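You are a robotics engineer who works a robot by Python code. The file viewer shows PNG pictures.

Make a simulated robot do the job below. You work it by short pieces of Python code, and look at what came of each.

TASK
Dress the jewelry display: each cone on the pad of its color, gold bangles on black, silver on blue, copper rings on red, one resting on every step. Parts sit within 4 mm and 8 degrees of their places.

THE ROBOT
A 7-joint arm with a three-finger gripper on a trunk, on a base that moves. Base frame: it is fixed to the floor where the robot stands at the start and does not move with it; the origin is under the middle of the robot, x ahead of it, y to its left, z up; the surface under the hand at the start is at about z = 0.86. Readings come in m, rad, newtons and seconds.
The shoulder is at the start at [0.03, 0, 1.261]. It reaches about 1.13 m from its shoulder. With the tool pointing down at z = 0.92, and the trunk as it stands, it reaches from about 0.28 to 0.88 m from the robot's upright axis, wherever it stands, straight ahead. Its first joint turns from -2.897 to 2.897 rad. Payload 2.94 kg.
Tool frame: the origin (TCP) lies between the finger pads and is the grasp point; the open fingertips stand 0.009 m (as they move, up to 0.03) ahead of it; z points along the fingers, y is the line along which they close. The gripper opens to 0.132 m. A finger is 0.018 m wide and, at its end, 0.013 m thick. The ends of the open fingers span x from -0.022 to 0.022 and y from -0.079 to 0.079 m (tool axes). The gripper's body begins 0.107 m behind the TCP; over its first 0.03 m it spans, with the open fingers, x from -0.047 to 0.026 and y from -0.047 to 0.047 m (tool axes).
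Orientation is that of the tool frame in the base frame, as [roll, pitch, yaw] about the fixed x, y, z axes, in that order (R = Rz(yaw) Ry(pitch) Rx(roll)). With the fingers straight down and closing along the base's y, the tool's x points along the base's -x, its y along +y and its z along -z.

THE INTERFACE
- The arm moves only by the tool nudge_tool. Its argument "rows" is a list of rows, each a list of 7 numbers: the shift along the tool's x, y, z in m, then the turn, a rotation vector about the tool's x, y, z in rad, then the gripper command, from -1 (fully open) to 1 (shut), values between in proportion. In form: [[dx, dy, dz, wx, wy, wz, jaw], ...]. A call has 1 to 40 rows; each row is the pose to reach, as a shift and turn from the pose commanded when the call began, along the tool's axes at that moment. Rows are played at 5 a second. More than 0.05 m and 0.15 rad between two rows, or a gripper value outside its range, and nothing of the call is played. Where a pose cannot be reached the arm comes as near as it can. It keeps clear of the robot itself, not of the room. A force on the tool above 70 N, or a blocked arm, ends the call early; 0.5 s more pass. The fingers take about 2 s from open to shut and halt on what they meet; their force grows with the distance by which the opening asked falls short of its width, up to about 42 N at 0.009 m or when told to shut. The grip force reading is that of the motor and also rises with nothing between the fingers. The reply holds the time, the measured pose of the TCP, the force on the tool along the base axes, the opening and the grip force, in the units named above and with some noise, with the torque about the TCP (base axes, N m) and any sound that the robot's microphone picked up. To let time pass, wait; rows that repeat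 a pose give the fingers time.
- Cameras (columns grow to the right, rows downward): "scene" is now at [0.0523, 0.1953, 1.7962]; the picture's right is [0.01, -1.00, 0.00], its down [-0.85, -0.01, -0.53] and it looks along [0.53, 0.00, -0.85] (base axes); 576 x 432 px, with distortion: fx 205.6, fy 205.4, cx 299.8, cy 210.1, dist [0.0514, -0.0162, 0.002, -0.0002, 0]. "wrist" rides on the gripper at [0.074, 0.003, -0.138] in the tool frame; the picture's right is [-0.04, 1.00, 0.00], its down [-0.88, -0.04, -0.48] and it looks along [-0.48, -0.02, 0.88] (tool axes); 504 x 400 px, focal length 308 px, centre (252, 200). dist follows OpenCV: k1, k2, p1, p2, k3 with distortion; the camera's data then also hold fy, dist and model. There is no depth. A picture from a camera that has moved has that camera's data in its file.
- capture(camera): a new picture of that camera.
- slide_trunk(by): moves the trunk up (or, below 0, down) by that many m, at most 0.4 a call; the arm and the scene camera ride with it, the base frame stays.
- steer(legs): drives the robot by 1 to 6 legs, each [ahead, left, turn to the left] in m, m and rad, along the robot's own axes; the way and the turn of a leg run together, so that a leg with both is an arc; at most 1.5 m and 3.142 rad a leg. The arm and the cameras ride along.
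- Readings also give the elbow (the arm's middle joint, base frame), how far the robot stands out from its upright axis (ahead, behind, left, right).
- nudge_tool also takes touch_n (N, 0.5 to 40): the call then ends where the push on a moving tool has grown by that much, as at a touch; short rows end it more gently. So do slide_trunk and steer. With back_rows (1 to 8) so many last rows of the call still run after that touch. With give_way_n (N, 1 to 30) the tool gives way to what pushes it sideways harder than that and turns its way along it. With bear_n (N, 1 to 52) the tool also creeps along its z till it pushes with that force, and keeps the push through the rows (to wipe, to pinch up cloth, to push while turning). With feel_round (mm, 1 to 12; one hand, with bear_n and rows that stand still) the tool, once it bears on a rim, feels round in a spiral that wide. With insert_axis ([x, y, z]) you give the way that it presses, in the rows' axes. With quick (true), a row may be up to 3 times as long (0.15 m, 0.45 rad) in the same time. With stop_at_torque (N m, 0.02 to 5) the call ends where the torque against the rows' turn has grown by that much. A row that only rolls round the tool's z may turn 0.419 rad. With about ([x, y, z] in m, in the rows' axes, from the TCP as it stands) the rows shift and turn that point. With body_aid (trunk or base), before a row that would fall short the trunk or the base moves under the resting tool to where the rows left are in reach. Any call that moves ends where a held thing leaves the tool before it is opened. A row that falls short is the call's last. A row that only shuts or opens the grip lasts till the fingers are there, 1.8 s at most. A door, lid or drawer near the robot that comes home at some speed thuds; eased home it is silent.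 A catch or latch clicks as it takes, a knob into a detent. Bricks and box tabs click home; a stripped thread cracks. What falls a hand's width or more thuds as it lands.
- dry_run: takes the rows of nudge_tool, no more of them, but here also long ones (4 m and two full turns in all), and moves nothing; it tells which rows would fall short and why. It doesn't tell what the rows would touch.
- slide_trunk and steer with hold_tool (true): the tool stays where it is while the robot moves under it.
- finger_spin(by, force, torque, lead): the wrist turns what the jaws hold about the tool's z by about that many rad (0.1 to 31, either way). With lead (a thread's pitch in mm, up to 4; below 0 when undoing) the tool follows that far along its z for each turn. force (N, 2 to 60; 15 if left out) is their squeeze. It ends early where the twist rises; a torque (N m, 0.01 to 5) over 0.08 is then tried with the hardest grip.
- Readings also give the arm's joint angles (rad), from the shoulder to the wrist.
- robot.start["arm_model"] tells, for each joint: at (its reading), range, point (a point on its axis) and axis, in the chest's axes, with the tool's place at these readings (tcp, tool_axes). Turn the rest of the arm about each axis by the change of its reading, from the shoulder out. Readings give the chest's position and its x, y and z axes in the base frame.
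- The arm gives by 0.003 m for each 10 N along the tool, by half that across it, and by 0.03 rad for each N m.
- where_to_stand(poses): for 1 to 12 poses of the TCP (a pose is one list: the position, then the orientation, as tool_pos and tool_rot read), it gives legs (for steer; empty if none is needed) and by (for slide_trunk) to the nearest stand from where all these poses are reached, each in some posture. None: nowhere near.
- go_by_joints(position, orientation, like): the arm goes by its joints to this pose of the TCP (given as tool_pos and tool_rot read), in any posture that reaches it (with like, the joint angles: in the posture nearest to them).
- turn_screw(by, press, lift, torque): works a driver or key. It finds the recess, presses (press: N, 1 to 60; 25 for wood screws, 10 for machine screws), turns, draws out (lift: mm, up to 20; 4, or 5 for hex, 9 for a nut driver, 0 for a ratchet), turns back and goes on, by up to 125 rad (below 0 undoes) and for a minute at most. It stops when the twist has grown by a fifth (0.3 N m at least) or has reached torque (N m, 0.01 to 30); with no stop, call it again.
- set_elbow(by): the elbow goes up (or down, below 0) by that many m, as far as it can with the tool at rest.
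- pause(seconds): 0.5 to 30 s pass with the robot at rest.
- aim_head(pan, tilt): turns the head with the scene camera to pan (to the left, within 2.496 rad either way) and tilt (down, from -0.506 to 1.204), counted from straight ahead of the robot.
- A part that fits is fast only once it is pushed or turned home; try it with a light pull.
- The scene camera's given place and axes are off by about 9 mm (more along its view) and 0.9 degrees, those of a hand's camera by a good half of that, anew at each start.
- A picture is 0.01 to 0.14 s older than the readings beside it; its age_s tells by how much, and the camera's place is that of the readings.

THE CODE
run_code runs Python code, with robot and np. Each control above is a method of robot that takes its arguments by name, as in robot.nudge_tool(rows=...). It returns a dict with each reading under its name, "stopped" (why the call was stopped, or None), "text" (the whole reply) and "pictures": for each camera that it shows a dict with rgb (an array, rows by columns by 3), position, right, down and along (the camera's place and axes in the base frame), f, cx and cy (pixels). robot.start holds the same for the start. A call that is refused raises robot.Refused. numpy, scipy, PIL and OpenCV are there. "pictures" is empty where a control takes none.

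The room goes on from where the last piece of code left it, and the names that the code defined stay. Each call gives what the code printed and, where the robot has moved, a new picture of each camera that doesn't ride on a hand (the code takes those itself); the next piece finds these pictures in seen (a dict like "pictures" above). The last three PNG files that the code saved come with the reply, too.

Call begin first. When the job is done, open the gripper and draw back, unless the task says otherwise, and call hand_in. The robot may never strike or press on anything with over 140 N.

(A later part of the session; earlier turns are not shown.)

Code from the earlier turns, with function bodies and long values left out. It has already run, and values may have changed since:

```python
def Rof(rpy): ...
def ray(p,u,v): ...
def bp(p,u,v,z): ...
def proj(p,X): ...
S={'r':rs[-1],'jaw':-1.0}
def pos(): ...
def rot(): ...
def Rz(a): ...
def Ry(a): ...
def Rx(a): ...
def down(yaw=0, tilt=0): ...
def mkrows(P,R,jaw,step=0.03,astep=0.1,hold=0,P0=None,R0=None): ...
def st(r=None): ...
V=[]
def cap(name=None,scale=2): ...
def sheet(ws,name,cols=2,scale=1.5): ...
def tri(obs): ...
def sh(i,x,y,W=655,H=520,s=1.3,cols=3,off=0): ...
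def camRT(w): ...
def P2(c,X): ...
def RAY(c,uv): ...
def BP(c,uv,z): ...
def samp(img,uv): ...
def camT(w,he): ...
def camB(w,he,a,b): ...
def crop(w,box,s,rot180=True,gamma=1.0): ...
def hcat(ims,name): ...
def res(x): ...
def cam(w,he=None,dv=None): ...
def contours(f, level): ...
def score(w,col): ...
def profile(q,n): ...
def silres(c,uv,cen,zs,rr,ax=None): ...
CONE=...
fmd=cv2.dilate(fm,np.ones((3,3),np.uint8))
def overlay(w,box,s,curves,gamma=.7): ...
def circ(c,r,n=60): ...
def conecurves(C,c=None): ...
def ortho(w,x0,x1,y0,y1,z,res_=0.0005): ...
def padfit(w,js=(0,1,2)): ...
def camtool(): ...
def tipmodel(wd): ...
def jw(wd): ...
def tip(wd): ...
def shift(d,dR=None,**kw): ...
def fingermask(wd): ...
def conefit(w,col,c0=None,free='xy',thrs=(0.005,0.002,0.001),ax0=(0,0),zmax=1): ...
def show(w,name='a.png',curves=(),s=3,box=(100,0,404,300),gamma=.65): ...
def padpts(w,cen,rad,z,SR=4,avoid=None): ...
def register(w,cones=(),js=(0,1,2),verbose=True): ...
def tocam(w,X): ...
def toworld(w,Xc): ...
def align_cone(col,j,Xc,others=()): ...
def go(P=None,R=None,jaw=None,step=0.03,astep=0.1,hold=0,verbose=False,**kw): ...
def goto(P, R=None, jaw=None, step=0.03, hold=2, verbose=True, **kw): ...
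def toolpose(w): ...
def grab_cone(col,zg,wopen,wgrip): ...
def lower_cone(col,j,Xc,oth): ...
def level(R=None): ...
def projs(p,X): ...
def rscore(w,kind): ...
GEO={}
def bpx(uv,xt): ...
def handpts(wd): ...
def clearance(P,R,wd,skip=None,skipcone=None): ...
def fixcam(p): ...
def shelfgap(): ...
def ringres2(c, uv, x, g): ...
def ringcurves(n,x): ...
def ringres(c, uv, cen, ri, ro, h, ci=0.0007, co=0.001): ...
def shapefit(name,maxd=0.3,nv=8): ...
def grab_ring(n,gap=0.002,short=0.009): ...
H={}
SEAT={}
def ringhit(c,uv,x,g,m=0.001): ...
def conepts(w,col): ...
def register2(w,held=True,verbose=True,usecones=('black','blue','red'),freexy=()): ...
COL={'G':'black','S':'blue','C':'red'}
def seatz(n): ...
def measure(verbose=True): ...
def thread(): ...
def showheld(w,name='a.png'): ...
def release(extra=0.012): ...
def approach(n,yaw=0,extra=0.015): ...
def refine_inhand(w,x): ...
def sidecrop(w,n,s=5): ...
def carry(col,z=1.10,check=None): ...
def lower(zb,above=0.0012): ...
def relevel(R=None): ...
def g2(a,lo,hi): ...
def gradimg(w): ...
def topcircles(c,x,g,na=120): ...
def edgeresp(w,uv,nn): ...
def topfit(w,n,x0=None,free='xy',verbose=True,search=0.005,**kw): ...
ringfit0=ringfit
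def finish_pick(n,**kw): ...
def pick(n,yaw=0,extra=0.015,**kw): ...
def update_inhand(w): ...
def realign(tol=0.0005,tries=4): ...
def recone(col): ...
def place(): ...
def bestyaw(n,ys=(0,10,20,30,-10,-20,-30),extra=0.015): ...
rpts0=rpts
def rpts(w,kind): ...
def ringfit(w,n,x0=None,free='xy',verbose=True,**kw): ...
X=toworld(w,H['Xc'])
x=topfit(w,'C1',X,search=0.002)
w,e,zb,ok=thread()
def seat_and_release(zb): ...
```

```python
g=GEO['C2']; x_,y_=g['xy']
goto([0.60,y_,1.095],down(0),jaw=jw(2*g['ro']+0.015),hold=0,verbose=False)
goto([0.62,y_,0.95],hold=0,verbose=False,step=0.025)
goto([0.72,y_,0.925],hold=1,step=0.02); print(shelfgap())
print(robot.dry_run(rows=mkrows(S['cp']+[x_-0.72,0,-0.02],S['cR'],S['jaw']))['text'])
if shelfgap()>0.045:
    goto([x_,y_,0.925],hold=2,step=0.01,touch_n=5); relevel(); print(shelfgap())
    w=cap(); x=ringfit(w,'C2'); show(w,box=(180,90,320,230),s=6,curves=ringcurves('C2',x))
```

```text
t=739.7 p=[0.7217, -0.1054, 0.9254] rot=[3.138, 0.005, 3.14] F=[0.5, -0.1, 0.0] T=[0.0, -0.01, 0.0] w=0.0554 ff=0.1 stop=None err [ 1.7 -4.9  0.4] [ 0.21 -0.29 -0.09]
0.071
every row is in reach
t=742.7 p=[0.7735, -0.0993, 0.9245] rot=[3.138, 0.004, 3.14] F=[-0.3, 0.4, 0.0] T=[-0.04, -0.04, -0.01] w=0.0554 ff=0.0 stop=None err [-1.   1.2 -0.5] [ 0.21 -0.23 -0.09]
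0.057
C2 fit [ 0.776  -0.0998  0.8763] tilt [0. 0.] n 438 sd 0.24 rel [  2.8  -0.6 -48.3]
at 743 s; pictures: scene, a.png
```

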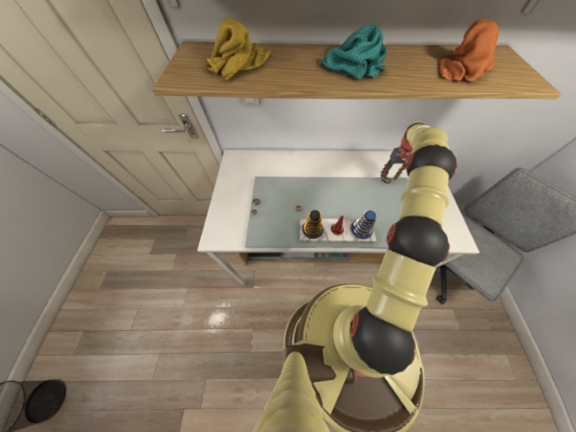

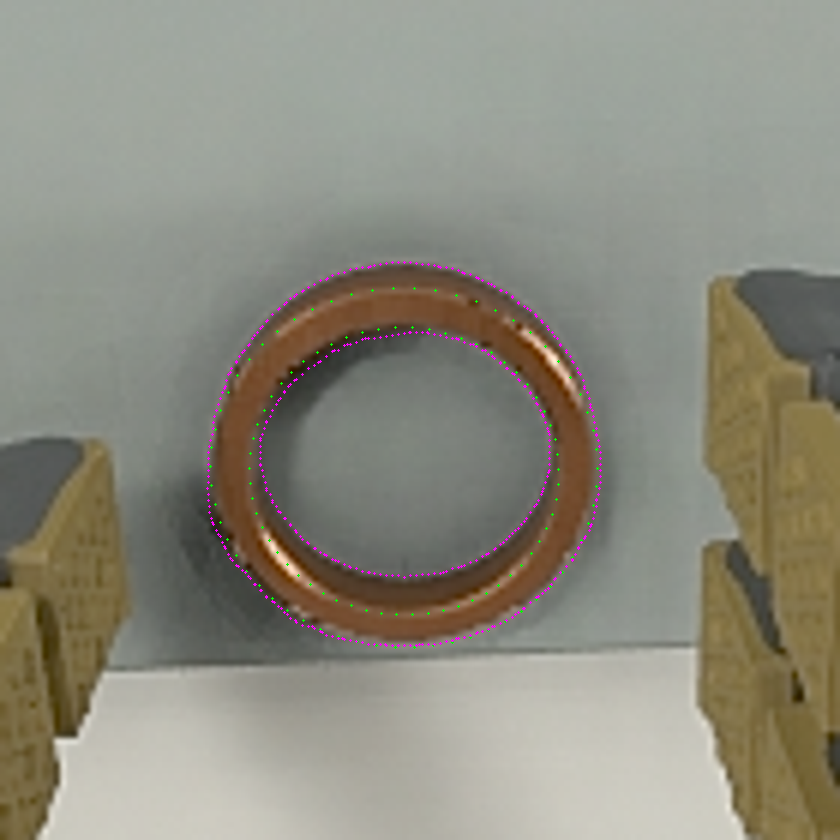

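```python
GEO['C2']['xy']=x[:2]
if finish_pick('C2',gap=0.0015,short=0.010): print(place())
```

```text
C2 fit [ 0.776  -0.0998  0.8763] tilt [0. 0.] n 438 sd 0.23 rel [  2.8  -0.6 -48.3]
C2 fit [ 0.7759 -0.1003  0.8769] tilt [0. 0.] n 482 sd 0.24 rel [  0.4  -0.  -28. ]
dz by reading -1.7 by picture -1.0
t=747.7 p=[0.7771, -0.0995, 0.9023] rot=[3.137, 0.002, 3.14] F=[-0.1, 0.4, 0.4] T=[0.02, 0.01, 0.02] w=0.0379 ff=29.5 stop=None [0.31, 0.11, 0.06]
C2 fit [ 0.776  -0.0993  0.8762] tilt [0. 0.] n 387 sd 0.27 rel [ -1.    0.4 -26.2]
t=749.2 p=[0.7766, -0.1006, 0.9174] rot=[3.137, 0.002, 3.14] F=[-0.5, 0.3, -0.1] T=[0.0, 0.03, -0.02] w=0.0379 ff=29.6 stop=None [0.0, 0.06, -0.04] shelf gap 0.063
C2 fit [ 0.7751 -0.1002  0.8922] tilt [0.2 2.5] n 390 sd 0.21 rel [ -1.3   0.4 -25.6]
C2 fit [ 0.7753 -0.1003  0.8917] tilt [0. 0.] n 390 sd 0.24 rel [ -1.1   0.4 -26.2]
in hand (tool) [ 1.2  0.3 26.2] slip z 0.6
in hand [ 1.3  0.3 25.9]
t=757.2 p=[0.4654, 0.2084, 1.099] rot=[-3.14, 0.005, 3.139] F=[0.3, 0.7, 0.2] T=[0.01, 0.02, 0.0] w=0.0379 ff=29.6 stop=None
  in-hand shift [ 0.04 -0.04  0.  ] sd 0.31 n 190 w 0.0379
reg [(0, 76), (1, 98), (2, 63), ('black', 37), ('blue', 39)] [ 0.1 -0.2  1.3 -0.3  2.3  0.1] 0.12
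  ring off axis mm [1.02 0.27] bottom above seat mm 146.1 F [-0.19, -0.02, -0.39]
  ring off axis mm [ 0.21 -0.03] bottom above seat mm 102.3 F [0.11, -0.13, -0.13]
reg [(0, 54), (1, 60), (2, 46), ('red', 76)] [ 0.1  0.6 -0.  -0.1  0.9 -0.1] 0.11
  ring off axis mm [-0.56 -0.62] bottom above seat mm 28.1 F [-0.35, -0.14, 0.05]
  ring off axis mm [-0.42  0.23] bottom above seat mm 27.4 F [-0.32, -0.12, -0.07]
STOP stopped in row 22: the force on the tool changed by as much as was asked; the commanded po
t=768.9 p=[0.465, 0.2079, 0.9584] rot=[-3.14, 0.005, 3.139] F=[-0.1, 0.0, -0.7] T=[0.0, 0.04, -0.02] w=0.0379 ff=29.8 stop=stopped in row 22: the force on the tool changed by as much as was asked; the commanded pose now lies on the row's line, as far along as the tool got
  ring off axis mm [0.25 0.12] bottom above seat mm 3.9 F [-0.1, 0.0, -0.7]
t=770.9 p=[0.4651, 0.2084, 0.9579] rot=[-3.138, 0.003, 3.139] F=[-0.4, 0.2, 0.6] T=[0.0, 0.02, -0.01] w=0.0525 ff=0.1 stop=None
reg [(0, 76), (1, 98), (2, 58), ('black', 37), ('blue', 37), ('red', 25)] [ 0.6  0.6  1.  -0.1  1.5  0.1  0.1  0.2] 0.12
red off pad centre mm [ 0.28 -0.43]
True
at 777 s; pictures: scene, c.png, a.png, b.png
```

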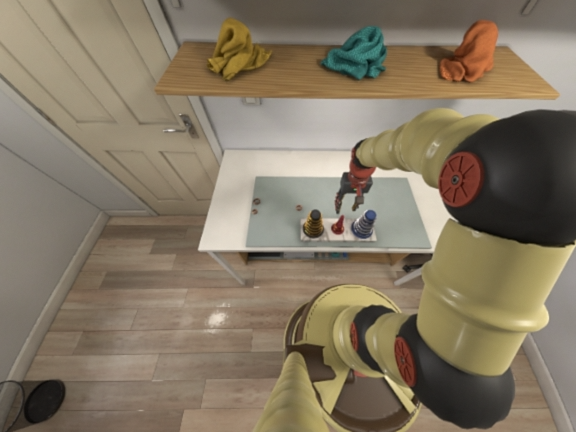

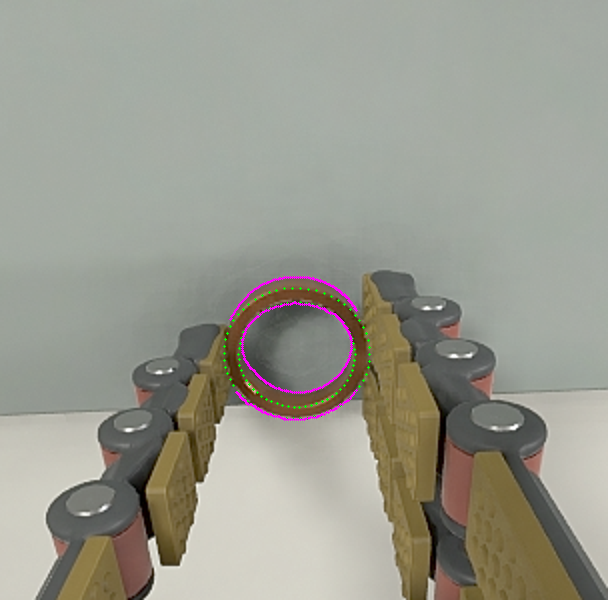

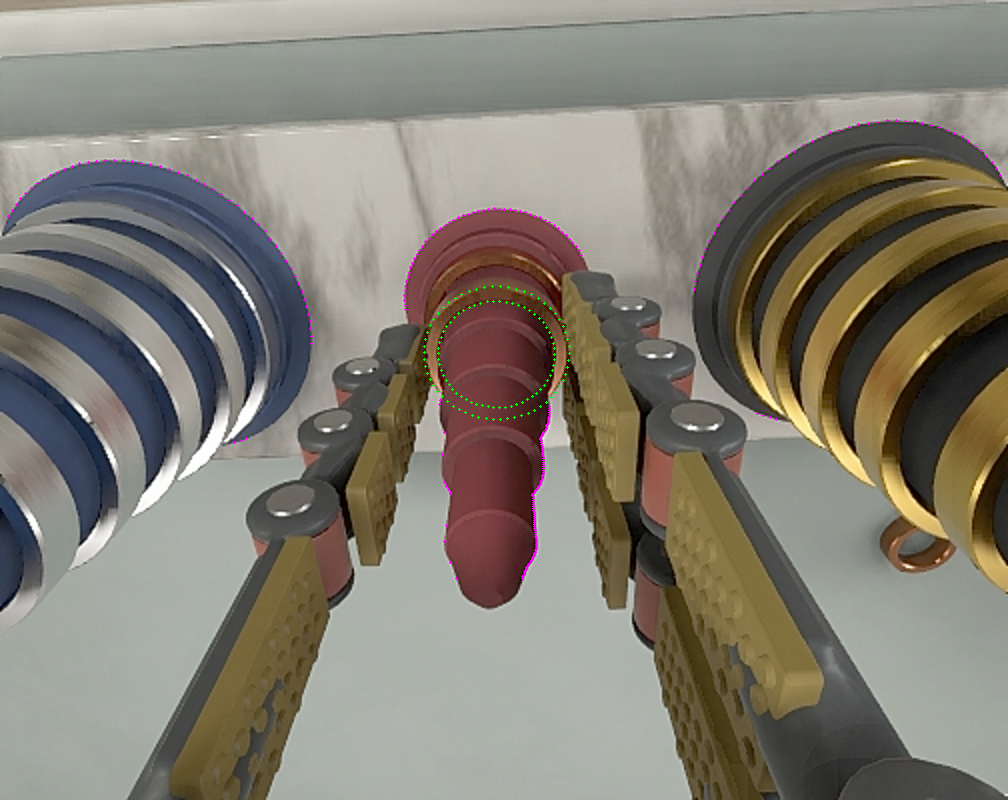

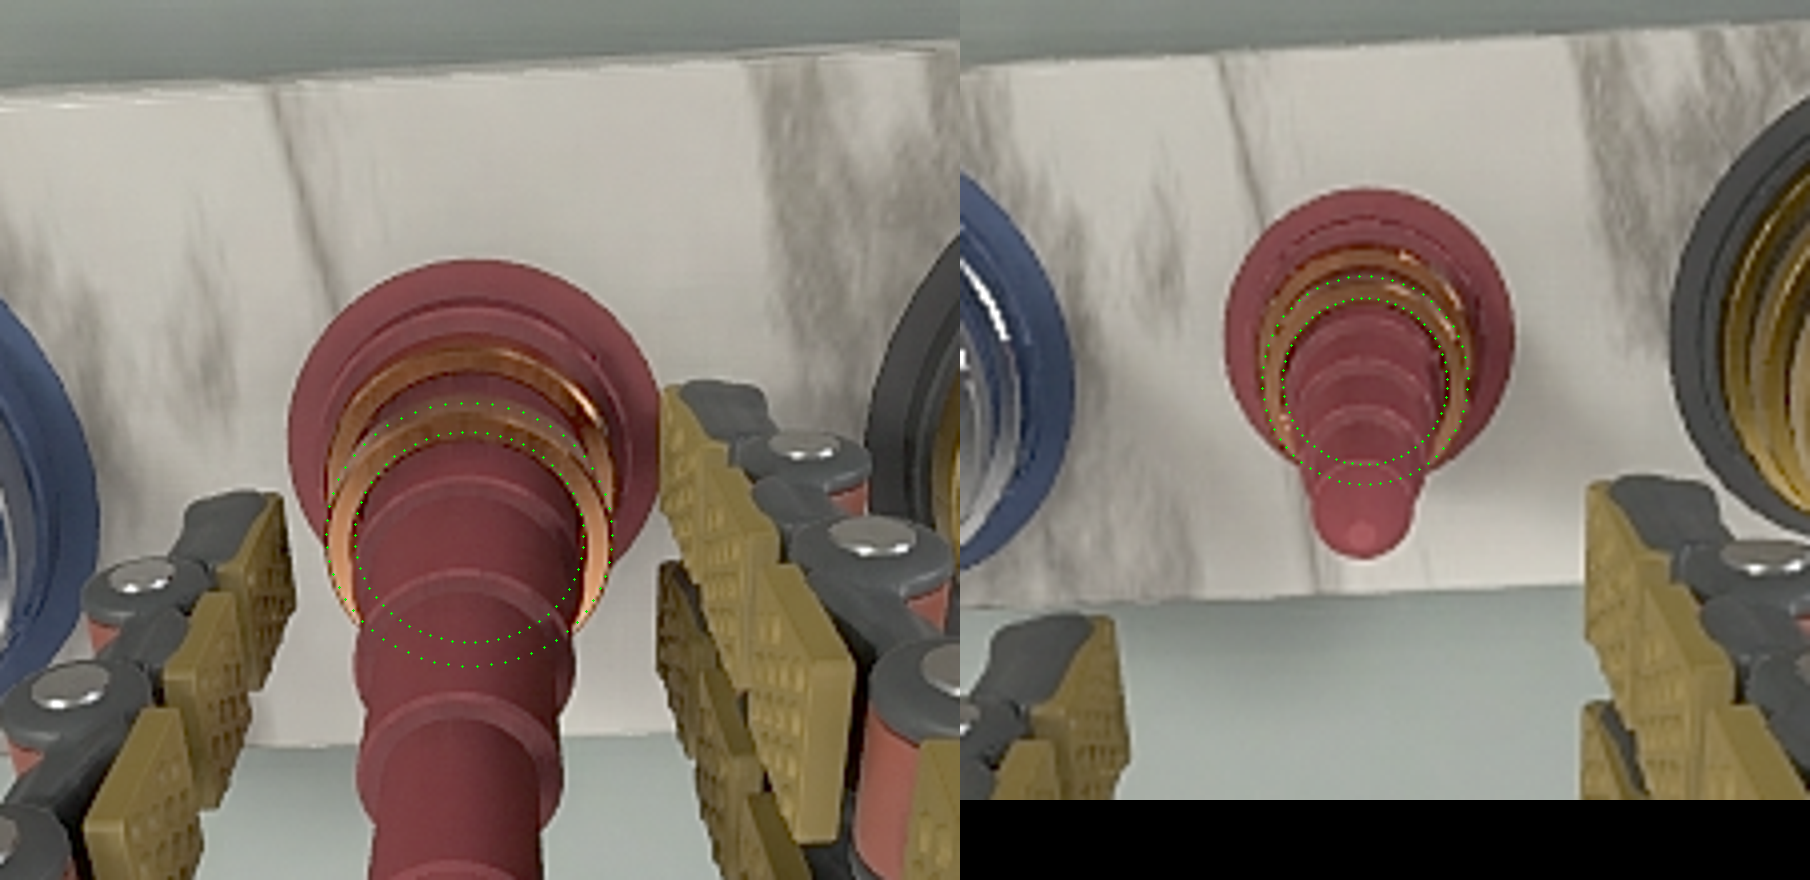

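```python
GEO['C3']['xy']=np.array([0.6275,0.6126]); GEO['C5']['xy']=np.array([0.5665,0.6170]); GEO['C4']['xy']=np.array([0.591,0.392])
if pick('C3',bestyaw('C3'),gap=0.0015,short=0.010): print(place())
```

```text
[(0, 32, 'C5'), (10, 26, 'C5'), (20, 21, 'C5'), (30, 16, 'C5'), (-10, 37, 'C5'), (-20, 38, 'C5'), (-30, 34, 'C5')]
t=784.4 p=[0.6272, 0.6129, 0.9408] rot=[-3.14, 0.006, 3.137] F=[-0.2, 0.6, 0.1] T=[0.03, 0.01, 0.0] w=0.0504 ff=0.1 stop=None shelf gap 0.114
C3 fit [0.6289 0.6113 0.8763] tilt [0. 0.] n 356 sd 0.26 rel [  1.7  -1.4 -64. ]
C3 fit [0.6285 0.6119 0.8779] tilt [0. 0.] n 424 sd 0.27 rel [ -0.3  -0.1 -24.9]
dz by reading 0.4 by picture 2.1
t=789.2 p=[0.6293, 0.6119, 0.9026] rot=[-3.138, 0.003, 3.137] F=[0.2, 0.1, -0.1] T=[-0.01, 0.0, 0.02] w=0.0331 ff=30.7 stop=None [-0.15, -0.12, -0.06]
C3 fit [0.629  0.6121 0.8762] tilt [0. 0.] n 320 sd 0.25 rel [  0.    0.3 -26.2]
t=790.9 p=[0.6277, 0.6122, 0.9171] rot=[-3.138, 0.003, 3.137] F=[0.5, -1.5, -1.1] T=[-0.02, -0.02, 0.02] w=0.0331 ff=30.2 stop=None [0.11, -0.36, -0.41] shelf gap 0.128
C3 fit [0.6269 0.6124 0.8927] tilt [-0.2  1.7] n 331 sd 0.13 rel [ -0.9   0.2 -24.3]
C3 fit [0.6277 0.6123 0.8908] tilt [0. 0.] n 331 sd 0.16 rel [ -0.1   0.1 -26.2]
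in hand (tool) [ 0.2  0.2 26.2] slip z 1.9
in hand [ 0.6  0.2 25.2]
t=797.1 p=[0.4645, 0.2083, 1.1013] rot=[-3.14, 0.003, 3.139] F=[-0.6, -0.3, -0.7] T=[-0.03, 0.01, -0.01] w=0.0331 ff=30.3 stop=None
  in-hand shift [-0.03  0.16  0.  ] sd 0.33 n 189 w 0.0331
reg [(0, 76), (1, 98), (2, 64), ('black', 37), ('blue', 39)] [ 0.3 -0.5 -0.2 -1.1  2.1 -1.1] 0.13
  ring off axis mm [ 0.51 -0.59] bottom above seat mm 125.1 F [-0.13, -0.7, -0.18]
  ring off axis mm [-0.3  -0.38] bottom above seat mm 81.9 F [0.37, -0.18, -0.41]
reg [(0, 62), (1, 69), (2, 49), ('red', 46)] [ 0.   0.5  1.8 -2.6  1.7 -1.1] 0.12
  ring off axis mm [0.49 1.7 ] bottom above seat mm 27.4 F [0.22, 0.09, -0.34]
  ring off axis mm [-0.34  0.54] bottom above seat mm 26.8 F [-0.01, 0.27, -0.08]
  ring off axis mm [-0.18  0.42] bottom above seat mm 25.7 F [-0.1, 0.13, -0.46]
STOP stopped in row 22: the force on the tool changed by as much as was asked; the commanded po
t=809.0 p=[0.4644, 0.2066, 0.9788] rot=[3.141, 0.003, 3.139] F=[-0.5, 0.8, 2.1] T=[0.04, -0.01, -0.03] w=0.0331 ff=30.1 stop=stopped in row 22: the force on the tool changed by as much as was asked; the commanded pose now lies on the row's line, as far along as the tool got
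  ring off axis mm [ 0.04 -0.67] bottom above seat mm 2.8 F [-0.78, 0.67, 0.36]
t=811.2 p=[0.4645, 0.2062, 0.9784] rot=[-3.14, 0.001, 3.139] F=[0.7, -0.5, 0.5] T=[0.01, -0.02, -0.04] w=0.0476 ff=0.0 stop=None
reg [(0, 75), (1, 90), (2, 57), ('black', 38), ('blue', 38), ('red', 26)] [ 0.6  0.4  1.1 -1.1  0.5 -1.1  0.1 -0.4] 0.13
red off pad centre mm [ 0.38 -0.72]
True
at 817 s; pictures: scene, c.png, a.png, b.png
```

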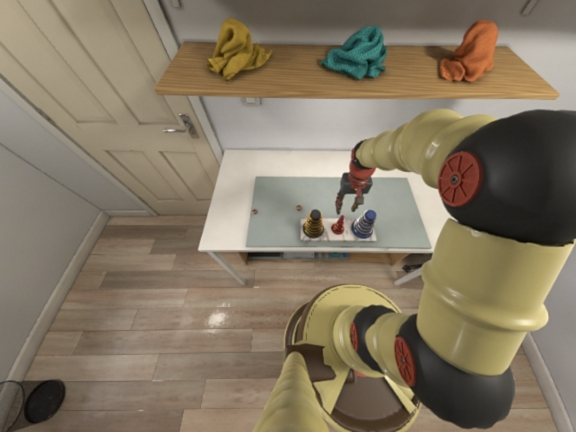

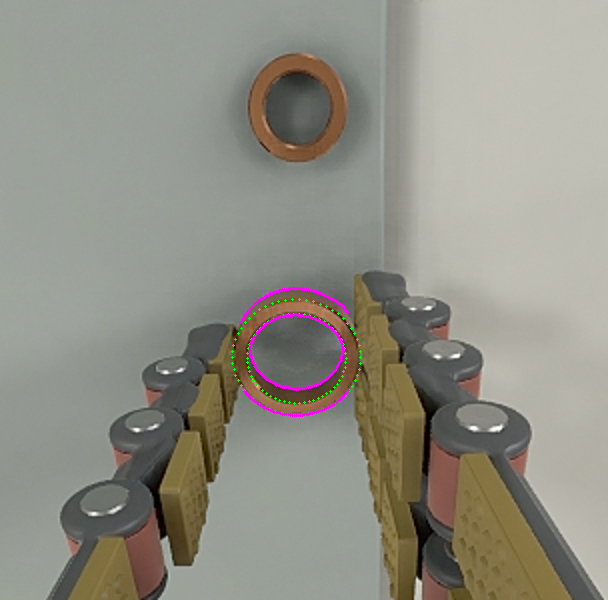

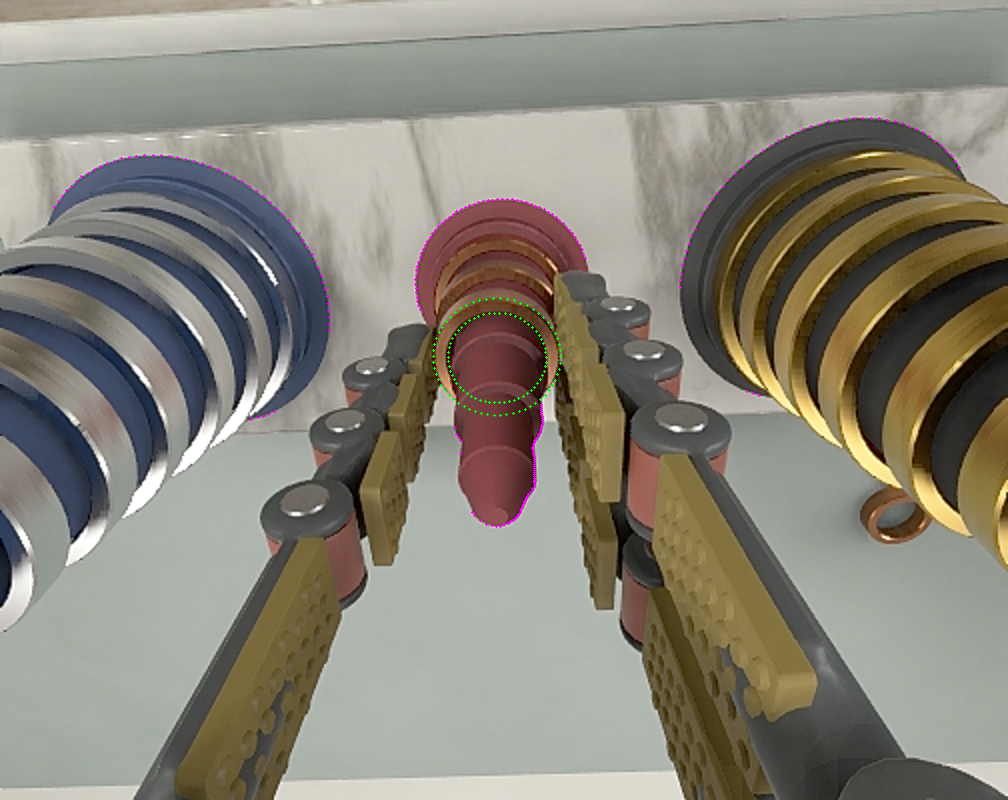

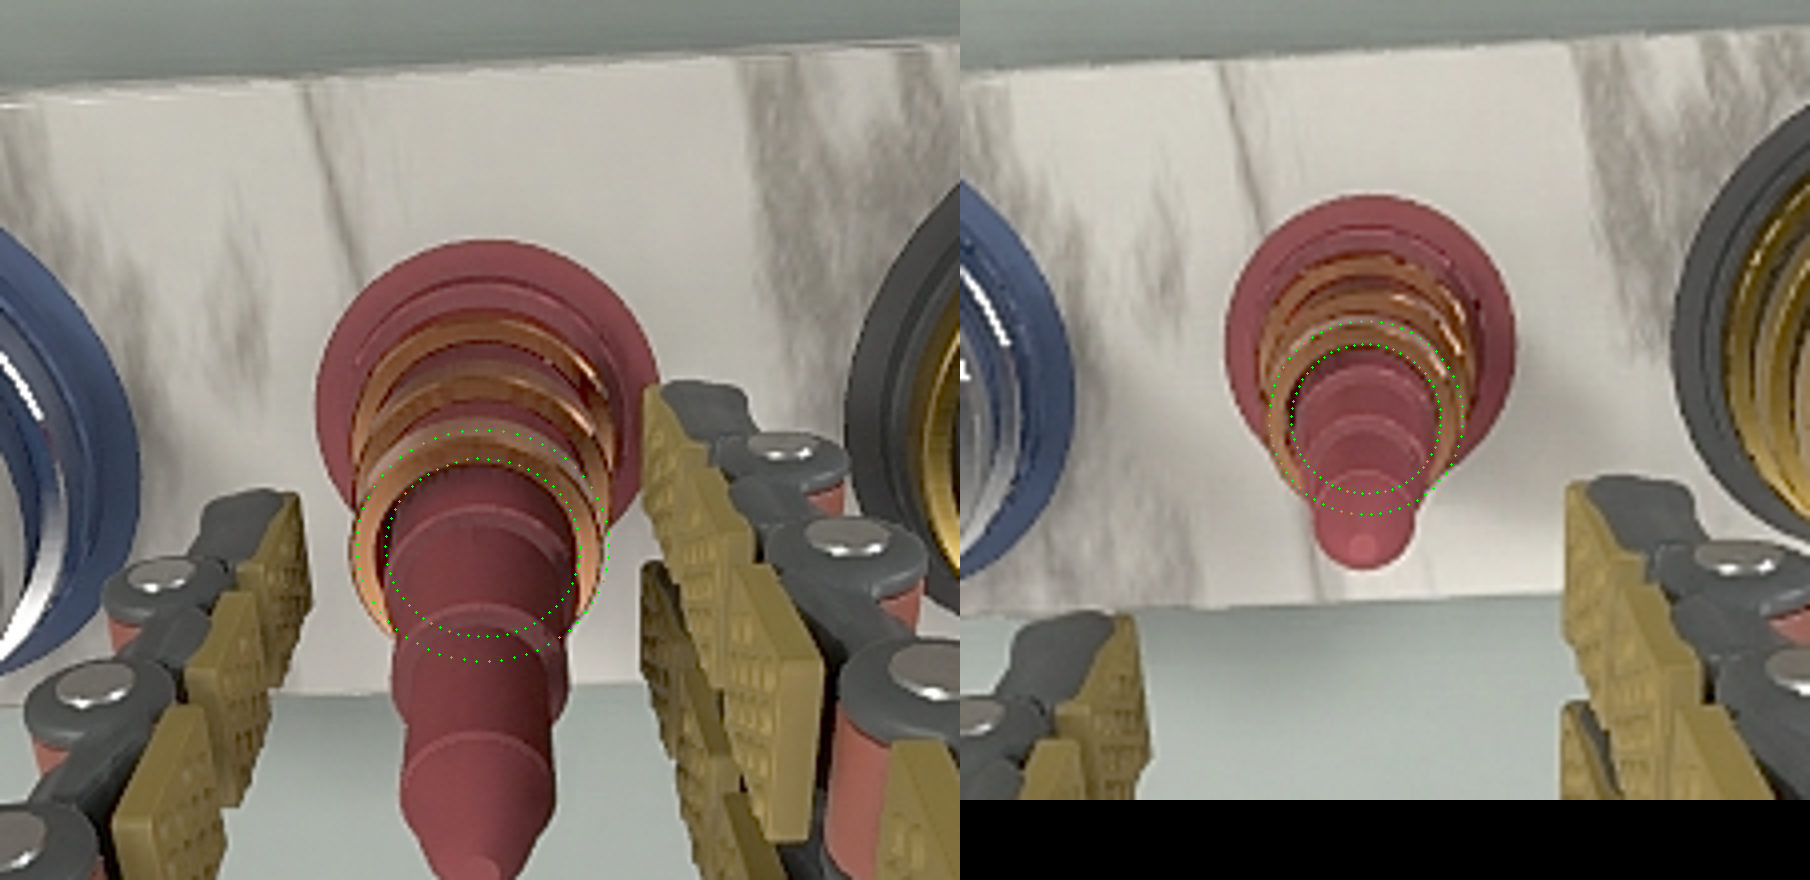

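```python
if pick('C4',bestyaw('C4'),gap=0.0015,short=0.010): print(place())
```

```text
[(0, 34, 'black'), (10, 23, 'black'), (20, 17, 'black'), (30, 18, 'black'), (-10, 43, 'black'), (-20, 40, 'black'), (-30, 35, 'board')]
t=822.7 p=[0.5919, 0.3938, 0.9426] rot=[3.141, 0.003, 3.138] F=[0.2, -0.8, -0.2] T=[0.0, 0.01, 0.01] w=0.0456 ff=0.0 stop=None shelf gap 0.133
C4 fit [0.5918 0.3929 0.8763] tilt [0. 0.] n 300 sd 0.24 rel [ -0.2  -0.8 -66.4]
C4 fit [0.5908 0.3925 0.8782] tilt [0. 0.] n 352 sd 0.2 rel [ -0.8  -0.3 -26.3]
dz by reading -1.5 by picture 0.5
t=828.5 p=[0.5915, 0.391, 0.9031] rot=[-3.14, -0.004, 3.139] F=[0.3, 0.0, -0.3] T=[0.0, 0.01, -0.03] w=0.0288 ff=31.7 stop=None [0.02, -0.18, -0.01]
C4 fit [0.5921 0.3921 0.8762] tilt [0. 0.] n 264 sd 0.23 rel [  0.2   0.9 -27. ]
t=830.0 p=[0.5925, 0.3923, 0.9176] rot=[-3.14, -0.004, 3.139] F=[-0.6, 0.3, 0.0] T=[-0.04, 0.02, 0.0] w=0.0288 ff=31.6 stop=None [0.15, -0.24, -0.02] shelf gap 0.144
C4 fit [0.5918 0.3931 0.8921] tilt [-0.4  1.8] n 268 sd 0.13 rel [ -0.6   0.8 -25.3]
C4 fit [0.5925 0.393  0.8905] tilt [0. 0.] n 268 sd 0.16 rel [  0.1   0.7 -27. ]
in hand (tool) [-0.2  0.8 27. ] slip z 1.7
in hand [ 0.2  0.8 26.1]
t=834.8 p=[0.4644, 0.2097, 1.1006] rot=[-3.14, -0.004, 3.139] F=[-0.5, -0.4, -0.5] T=[0.0, 0.0, 0.05] w=0.0288 ff=31.4 stop=None
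  in-hand shift [-0.03  0.14  0.  ] sd 0.35 n 188 w 0.0288
reg [(0, 76), (1, 88), (2, 65), ('black', 37), ('blue', 39), ('red', 13)] [ 0.7 -0.5 -0.3 -1.4  0.2 -1. ] 0.13
  ring off axis mm [1.1  1.79] bottom above seat mm 101.3 F [-0.55, -0.5, -0.33]
  ring off axis mm [-0.47 -1.76] bottom above seat mm 60.1 F [0.14, -0.13, -0.32]
reg [(0, 66), (1, 72), (2, 54), ('black', 20), ('blue', 24), ('red', 11)] [-0.4  0.2  0.4 -0.9 -0.1  0.2] 0.13
  ring off axis mm [-1.39  0.16] bottom above seat mm 27.6 F [0.24, -0.12, -0.46]
  ring off axis mm [-0.11  0.08] bottom above seat mm 27.0 F [-0.19, 0.03, -0.46]
STOP stopped in row 22: the force on the tool changed by as much as was asked; the commanded po
t=845.3 p=[0.4645, 0.2066, 1.0006] rot=[-3.14, 0.003, 3.137] F=[0.2, 0.4, -0.4] T=[0.01, -0.01, 0.01] w=0.0288 ff=31.5 stop=stopped in row 22: the force on the tool changed by as much as was asked; the commanded pose now lies on the row's line, as far along as the tool got
  ring off axis mm [ 0.62 -0.03] bottom above seat mm 3.0 F [0.2, 0.4, -0.4]
t=847.4 p=[0.4647, 0.2063, 1.0007] rot=[-3.138, 0.002, 3.137] F=[0.1, 0.4, 0.3] T=[-0.02, 0.01, -0.01] w=0.0423 ff=0.1 stop=None
reg [(0, 75), (1, 90), (2, 58), ('black', 36), ('blue', 39), ('red', 19)] [ 0.3 -0.3  0.9 -0.7  0.7  0.1  0.2  0.1] 0.12
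red off pad centre mm [ 0.55 -0.67]
True
at 852 s; pictures: scene, c.png, a.png, b.png
```

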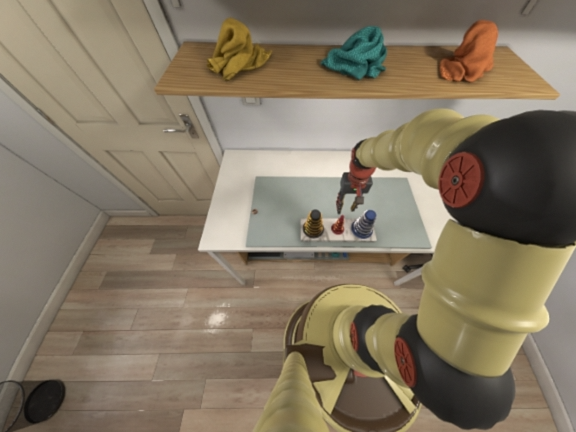

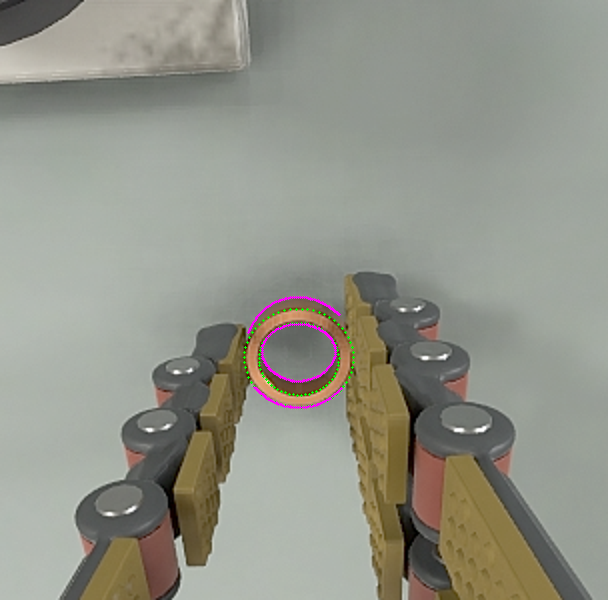

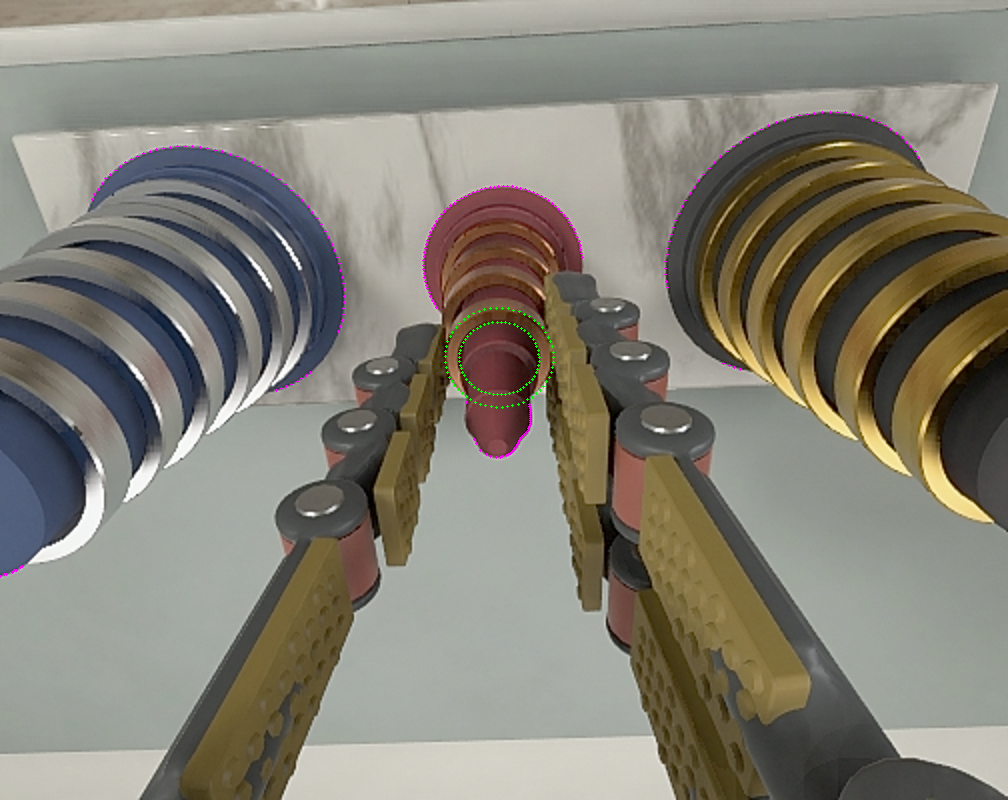

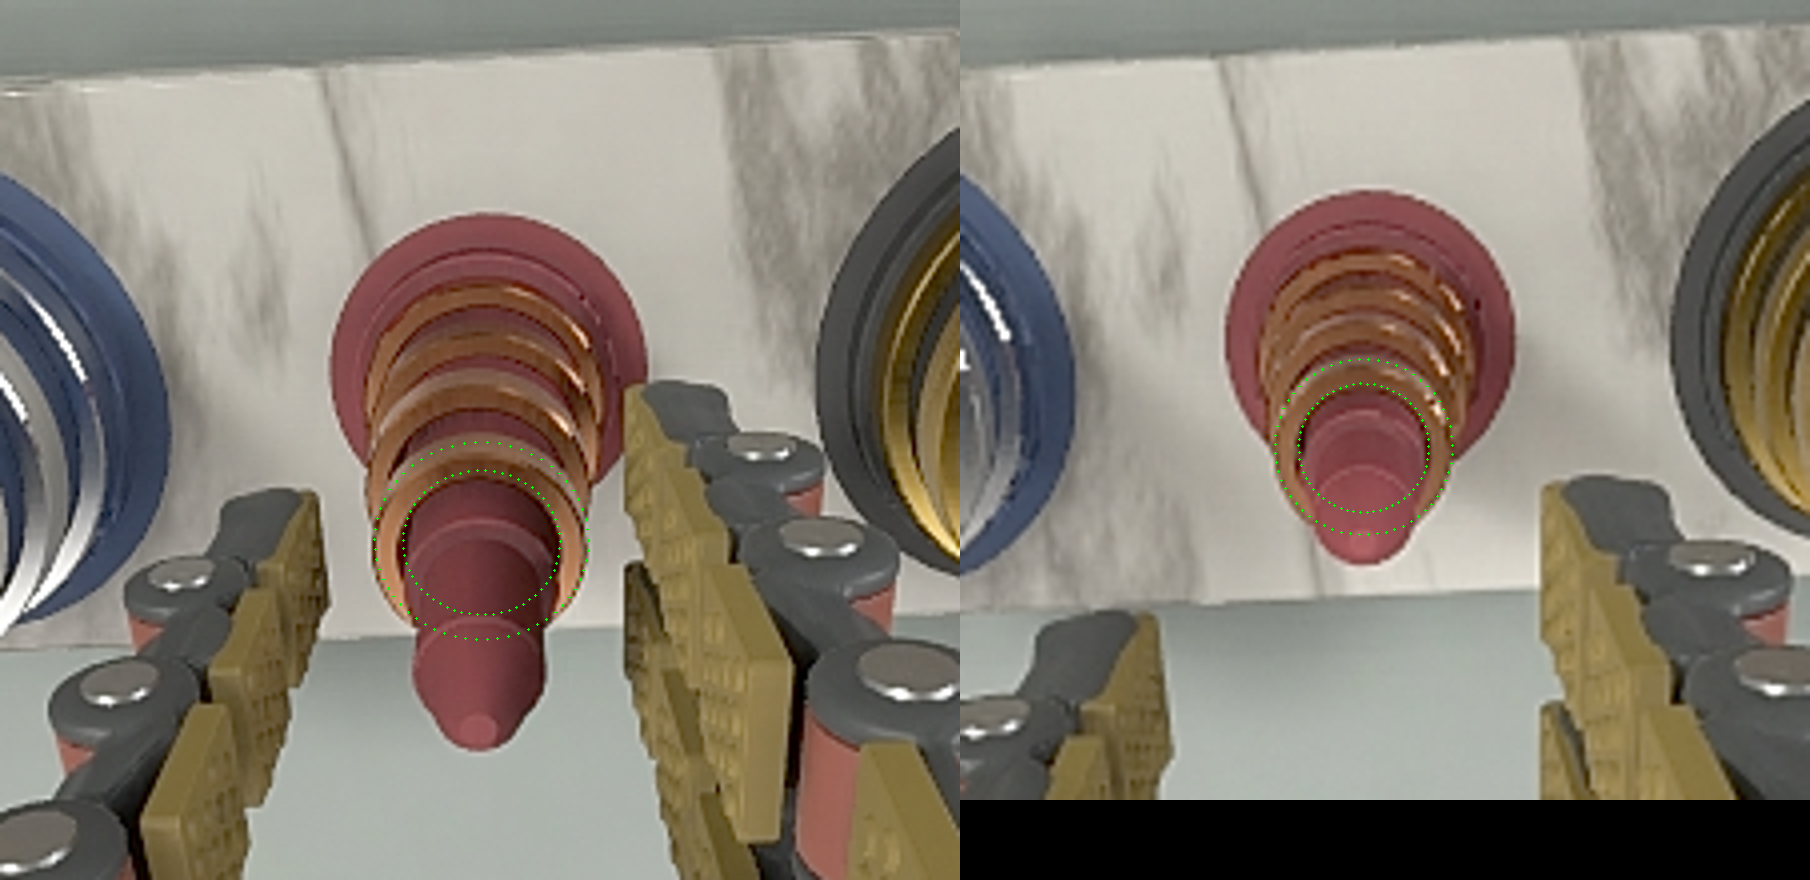

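```python
if pick('C5',0,gap=0.0015,short=0.010): print(place())
```

```text
levelled [-0.04 -0.4  -0.38] [-0.21  0.   -0.03]
t=860.0 p=[0.5661, 0.6167, 0.9395] rot=[-3.138, 0.0, 3.141] F=[-0.9, -0.3, -0.2] T=[-0.01, 0.02, -0.01] w=0.0406 ff=0.0 stop=None shelf gap 0.155
C5 fit [0.5663 0.6151 0.8763] tilt [0. 0.] n 238 sd 0.32 rel [  0.1  -1.8 -63.6]
C5 fit [0.5654 0.6156 0.8786] tilt [0. 0.] n 284 sd 0.31 rel [ -1.5  -0.7 -23.9]
dz by reading 0.3 by picture 2.7
t=865.7 p=[0.5678, 0.6151, 0.9033] rot=[3.139, -0.003, -3.141] F=[0.2, 0.0, 0.3] T=[-0.01, -0.01, 0.04] w=0.0236 ff=31.1 stop=None [0.07, -0.03, 0.07]
C5 fit [0.5678 0.6159 0.8762] tilt [0. 0.] n 200 sd 0.34 rel [  0.2   0.8 -26.9]
t=867.2 p=[0.5676, 0.6146, 0.9166] rot=[3.139, -0.003, -3.141] F=[-0.5, 0.2, 0.2] T=[-0.02, -0.01, -0.01] w=0.0236 ff=30.8 stop=None [0.18, -0.11, 0.05] shelf gap 0.167
C5 fit [0.5665 0.6155 0.8923] tilt [0.6 2.4] n 208 sd 0.12 rel [ -0.9   0.8 -24.7]
C5 fit [0.5674 0.6154 0.8901] tilt [0. 0.] n 208 sd 0.18 rel [  0.    0.7 -26.9]
in hand (tool) [-0.1  0.6 26.9] slip z 2.2
in hand [ 0.4  0.7 25.8]
t=873.3 p=[0.4648, 0.2071, 1.1014] rot=[-3.14, -0.001, -3.141] F=[0.6, -0.4, -0.4] T=[-0.01, 0.03, 0.0] w=0.0236 ff=31.1 stop=None
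  in-hand shift [-0.03  0.25  0.  ] sd 0.34 n 181 w 0.0236
reg [(0, 76), (1, 89), (2, 74), ('black', 35), ('blue', 37), ('red', 18)] [ 0.9  0.2 -0.1 -0.2  0.3 -0.3] 0.13
  ring off axis mm [1.47 0.08] bottom above seat mm 80.4 F [-0.25, -0.47, -0.11]
  ring off axis mm [-0.26 -0.41] bottom above seat mm 37.0 F [0.06, -0.13, -0.28]
STOP stopped in row 13: the force on the tool changed by as much as was asked; the commanded po
t=878.2 p=[0.4635, 0.2066, 1.0442] rot=[-3.141, -0.001, -3.141] F=[-0.4, 0.7, -0.7] T=[0.0, -0.02, 0.01] w=0.0236 ff=31.3 stop=stopped in row 13: the force on the tool changed by as much as was asked; the commanded pose now lies on the row's line, as far along as the tool got
  ring off axis mm [-0.11 -0.56] bottom above seat mm 24.4 F [-0.4, 0.7, -0.7]
caught on the rim, retry
  ring off axis mm [ 0.38 -0.8 ] bottom above seat mm 29.7 F [0.48, -0.3, -0.14]
  ring off axis mm [-0.55  0.08] bottom above seat mm 28.9 F [-0.16, 0.23, 0.0]
  ring off axis mm [-0.39 -0.02] bottom above seat mm 28.4 F [0.13, 0.18, -0.57]
STOP stopped in row 5: the force on the tool changed by as much as was asked; the commanded pos
t=882.7 p=[0.4655, 0.2075, 1.0447] rot=[-3.141, -0.001, -3.141] F=[0.1, -0.7, -0.4] T=[0.01, 0.0, -0.04] w=0.0236 ff=32.0 stop=stopped in row 5: the force on the tool changed by as much as was asked; the commanded pose now lies on the row's line, as far along as the tool got
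  ring off axis mm [ 0.71 -0.09] bottom above seat mm 24.9 F [0.1, -0.7, -0.4]
caught on the rim, retry
  ring off axis mm [1.05 0.19] bottom above seat mm 29.4 F [0.01, -0.31, -0.05]
  ring off axis mm [-0.07  0.07] bottom above seat mm 28.8 F [-0.12, 0.17, -0.17]
t=890.1 p=[0.4632, 0.2085, 1.0239] rot=[-3.14, -0.001, -3.141] F=[0.1, 0.1, 0.4] T=[-0.05, 0.02, -0.05] w=0.0236 ff=31.3 stop=None
  ring off axis mm [-0.3   0.44] bottom above seat mm 3.3 F [-0.2, -0.54, 0.59]
t=892.5 p=[0.4626, 0.2073, 1.0223] rot=[-3.138, -0.003, -3.141] F=[-0.2, -0.6, -1.1] T=[0.0, 0.04, -0.04] w=0.0377 ff=0.1 stop=None
reg [(0, 76), (1, 90), (2, 61), ('black', 37), ('blue', 37)] [ 0.1  0.3 -0.2 -0.2  0.3 -0.7  0.   0. ] 0.13
red off pad centre mm [ 0.55 -0.67]
True
at 896 s; pictures: scene, c.png, a.png, b.png
```

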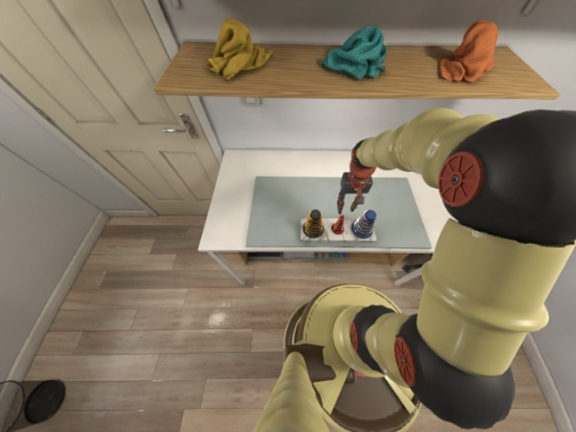

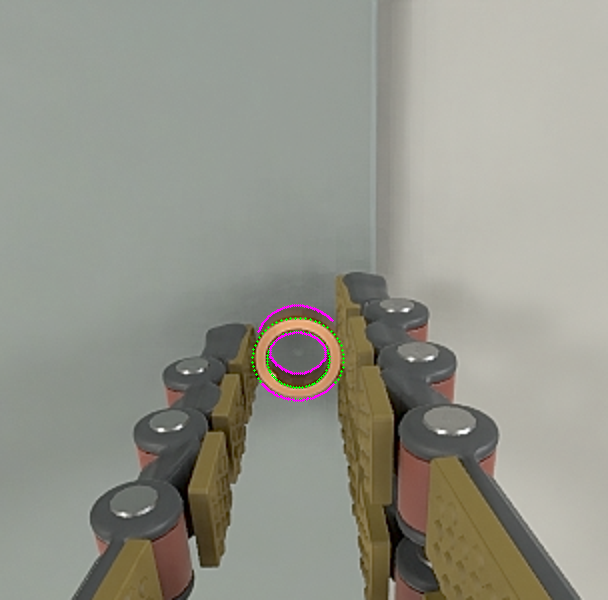

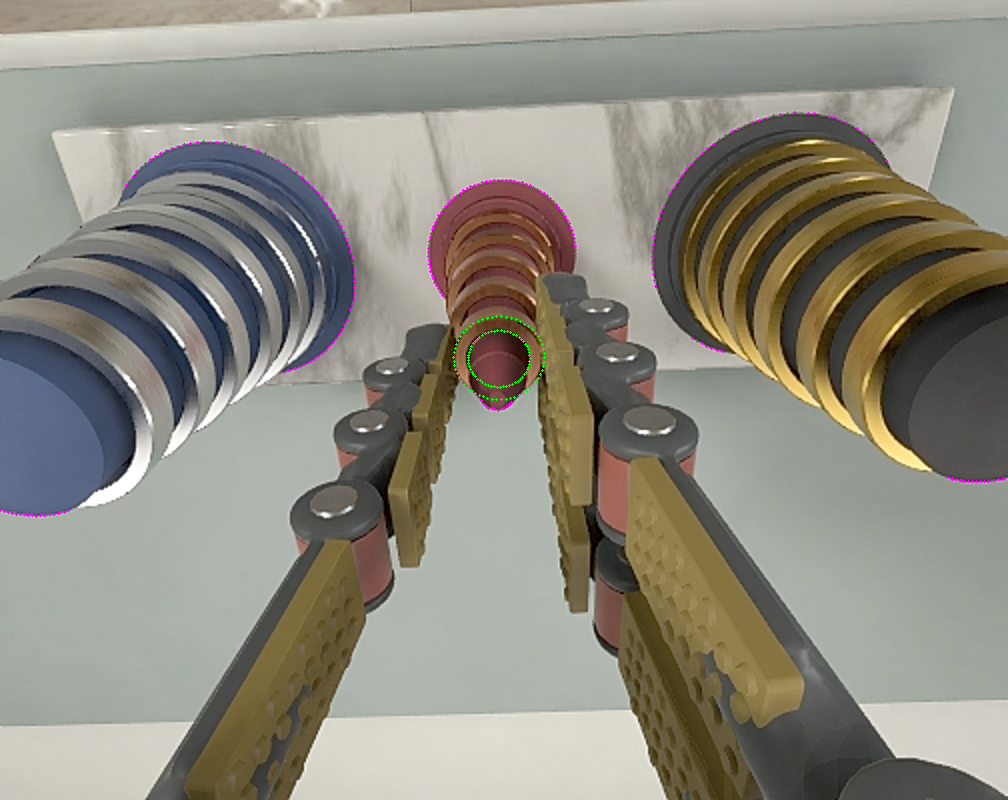

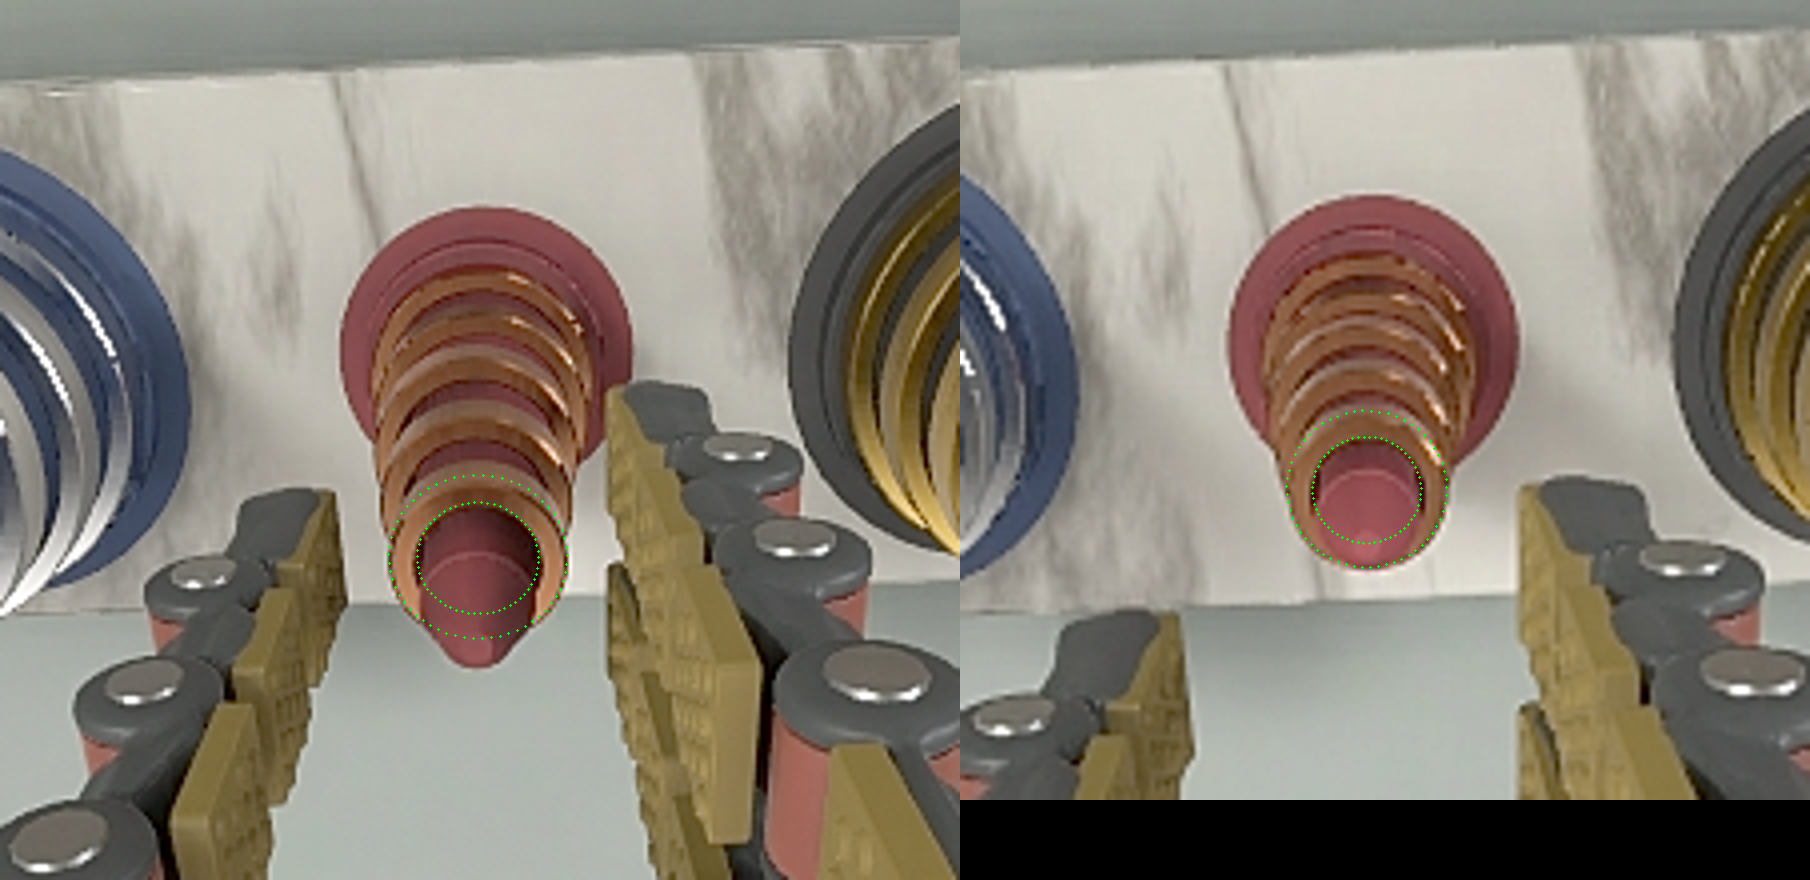

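```python
shift([0,0,0.02],jaw=-1,hold=3)
for n in SEAT: SEAT[n][:2]=CONE[COL[n[0]]]['c'][:2]
FV=[]
for y in (0.32,0.208,0.094):
    goto([0.385,y,1.09],down(0,22),hold=3); w=cap(); w['fm']=fmd; register2(w,False); w.pop('used'); FV.append(w)
def conecrop(w,col,s=5,ov=False,half=62):
    c=CONE[col]['c']; a=P2(cam(w),c)[0]; b=P2(cam(w),c+[0,0,0.15])[0]
    box=(int(min(a[0],b[0]))-half,max(0,int(a[1])-55),int(max(a[0],b[0]))+half,int(b[1])+35)
    cur=[ringcurves(n,SEAT[n])[1] for n in SEAT if COL[n[0]]==col] if ov else []
    return show(w,None,box=box,s=s,curves=cur,gamma=.7).rotate(180)
hcat([conecrop(w,c) for w,c in zip(FV,('black','red','blue'))],'a.png')
hcat([conecrop(w,c,ov=True) for w,c in zip(FV,('black','red','blue'))],'b.png')
```

```text
t=899.8 p=[0.3858, 0.3236, 1.0909] rot=[3.14, 0.386, -3.14] F=[0.2, -0.2, 1.0] T=[-0.02, 0.05, -0.01] w=0.1322 ff=0.1 stop=None err [0.8 3.6 0.9] [ 0.08 -0.12  0.13]
reg [(0, 58), (1, 86), (2, 75), ('black', 44)] [ 1.1  0.2 -0.2 -2.5  0.8 -2.2] 0.17
t=901.2 p=[0.3856, 0.2055, 1.0908] rot=[3.138, 0.386, -3.14] F=[-0.3, -0.9, -0.6] T=[0.01, 0.01, -0.02] w=0.1322 ff=0.1 stop=None err [ 0.6 -2.5  0.8] [ 0.19 -0.12  0.17]
reg [(0, 75), (1, 86), (2, 75), ('blue', 18), ('red', 25)] [ 0.1  0.2 -0.2 -0.5 -0.2 -1.5] 0.15
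t=902.7 p=[0.3853, 0.0933, 1.0883] rot=[3.138, 0.386, 3.141] F=[-0.5, -0.8, -0.9] T=[-0.06, -0.01, 0.01] w=0.1322 ff=0.0 stop=None err [ 0.3 -0.7 -1.7] [ 0.19 -0.12  0.04]
reg [(0, 74), (1, 84), (2, 58), ('blue', 43)] [ 0.   0.3  0.6  1.3 -0.4  0.2] 0.12
at 903 s; pictures: scene, a.png, b.png
```

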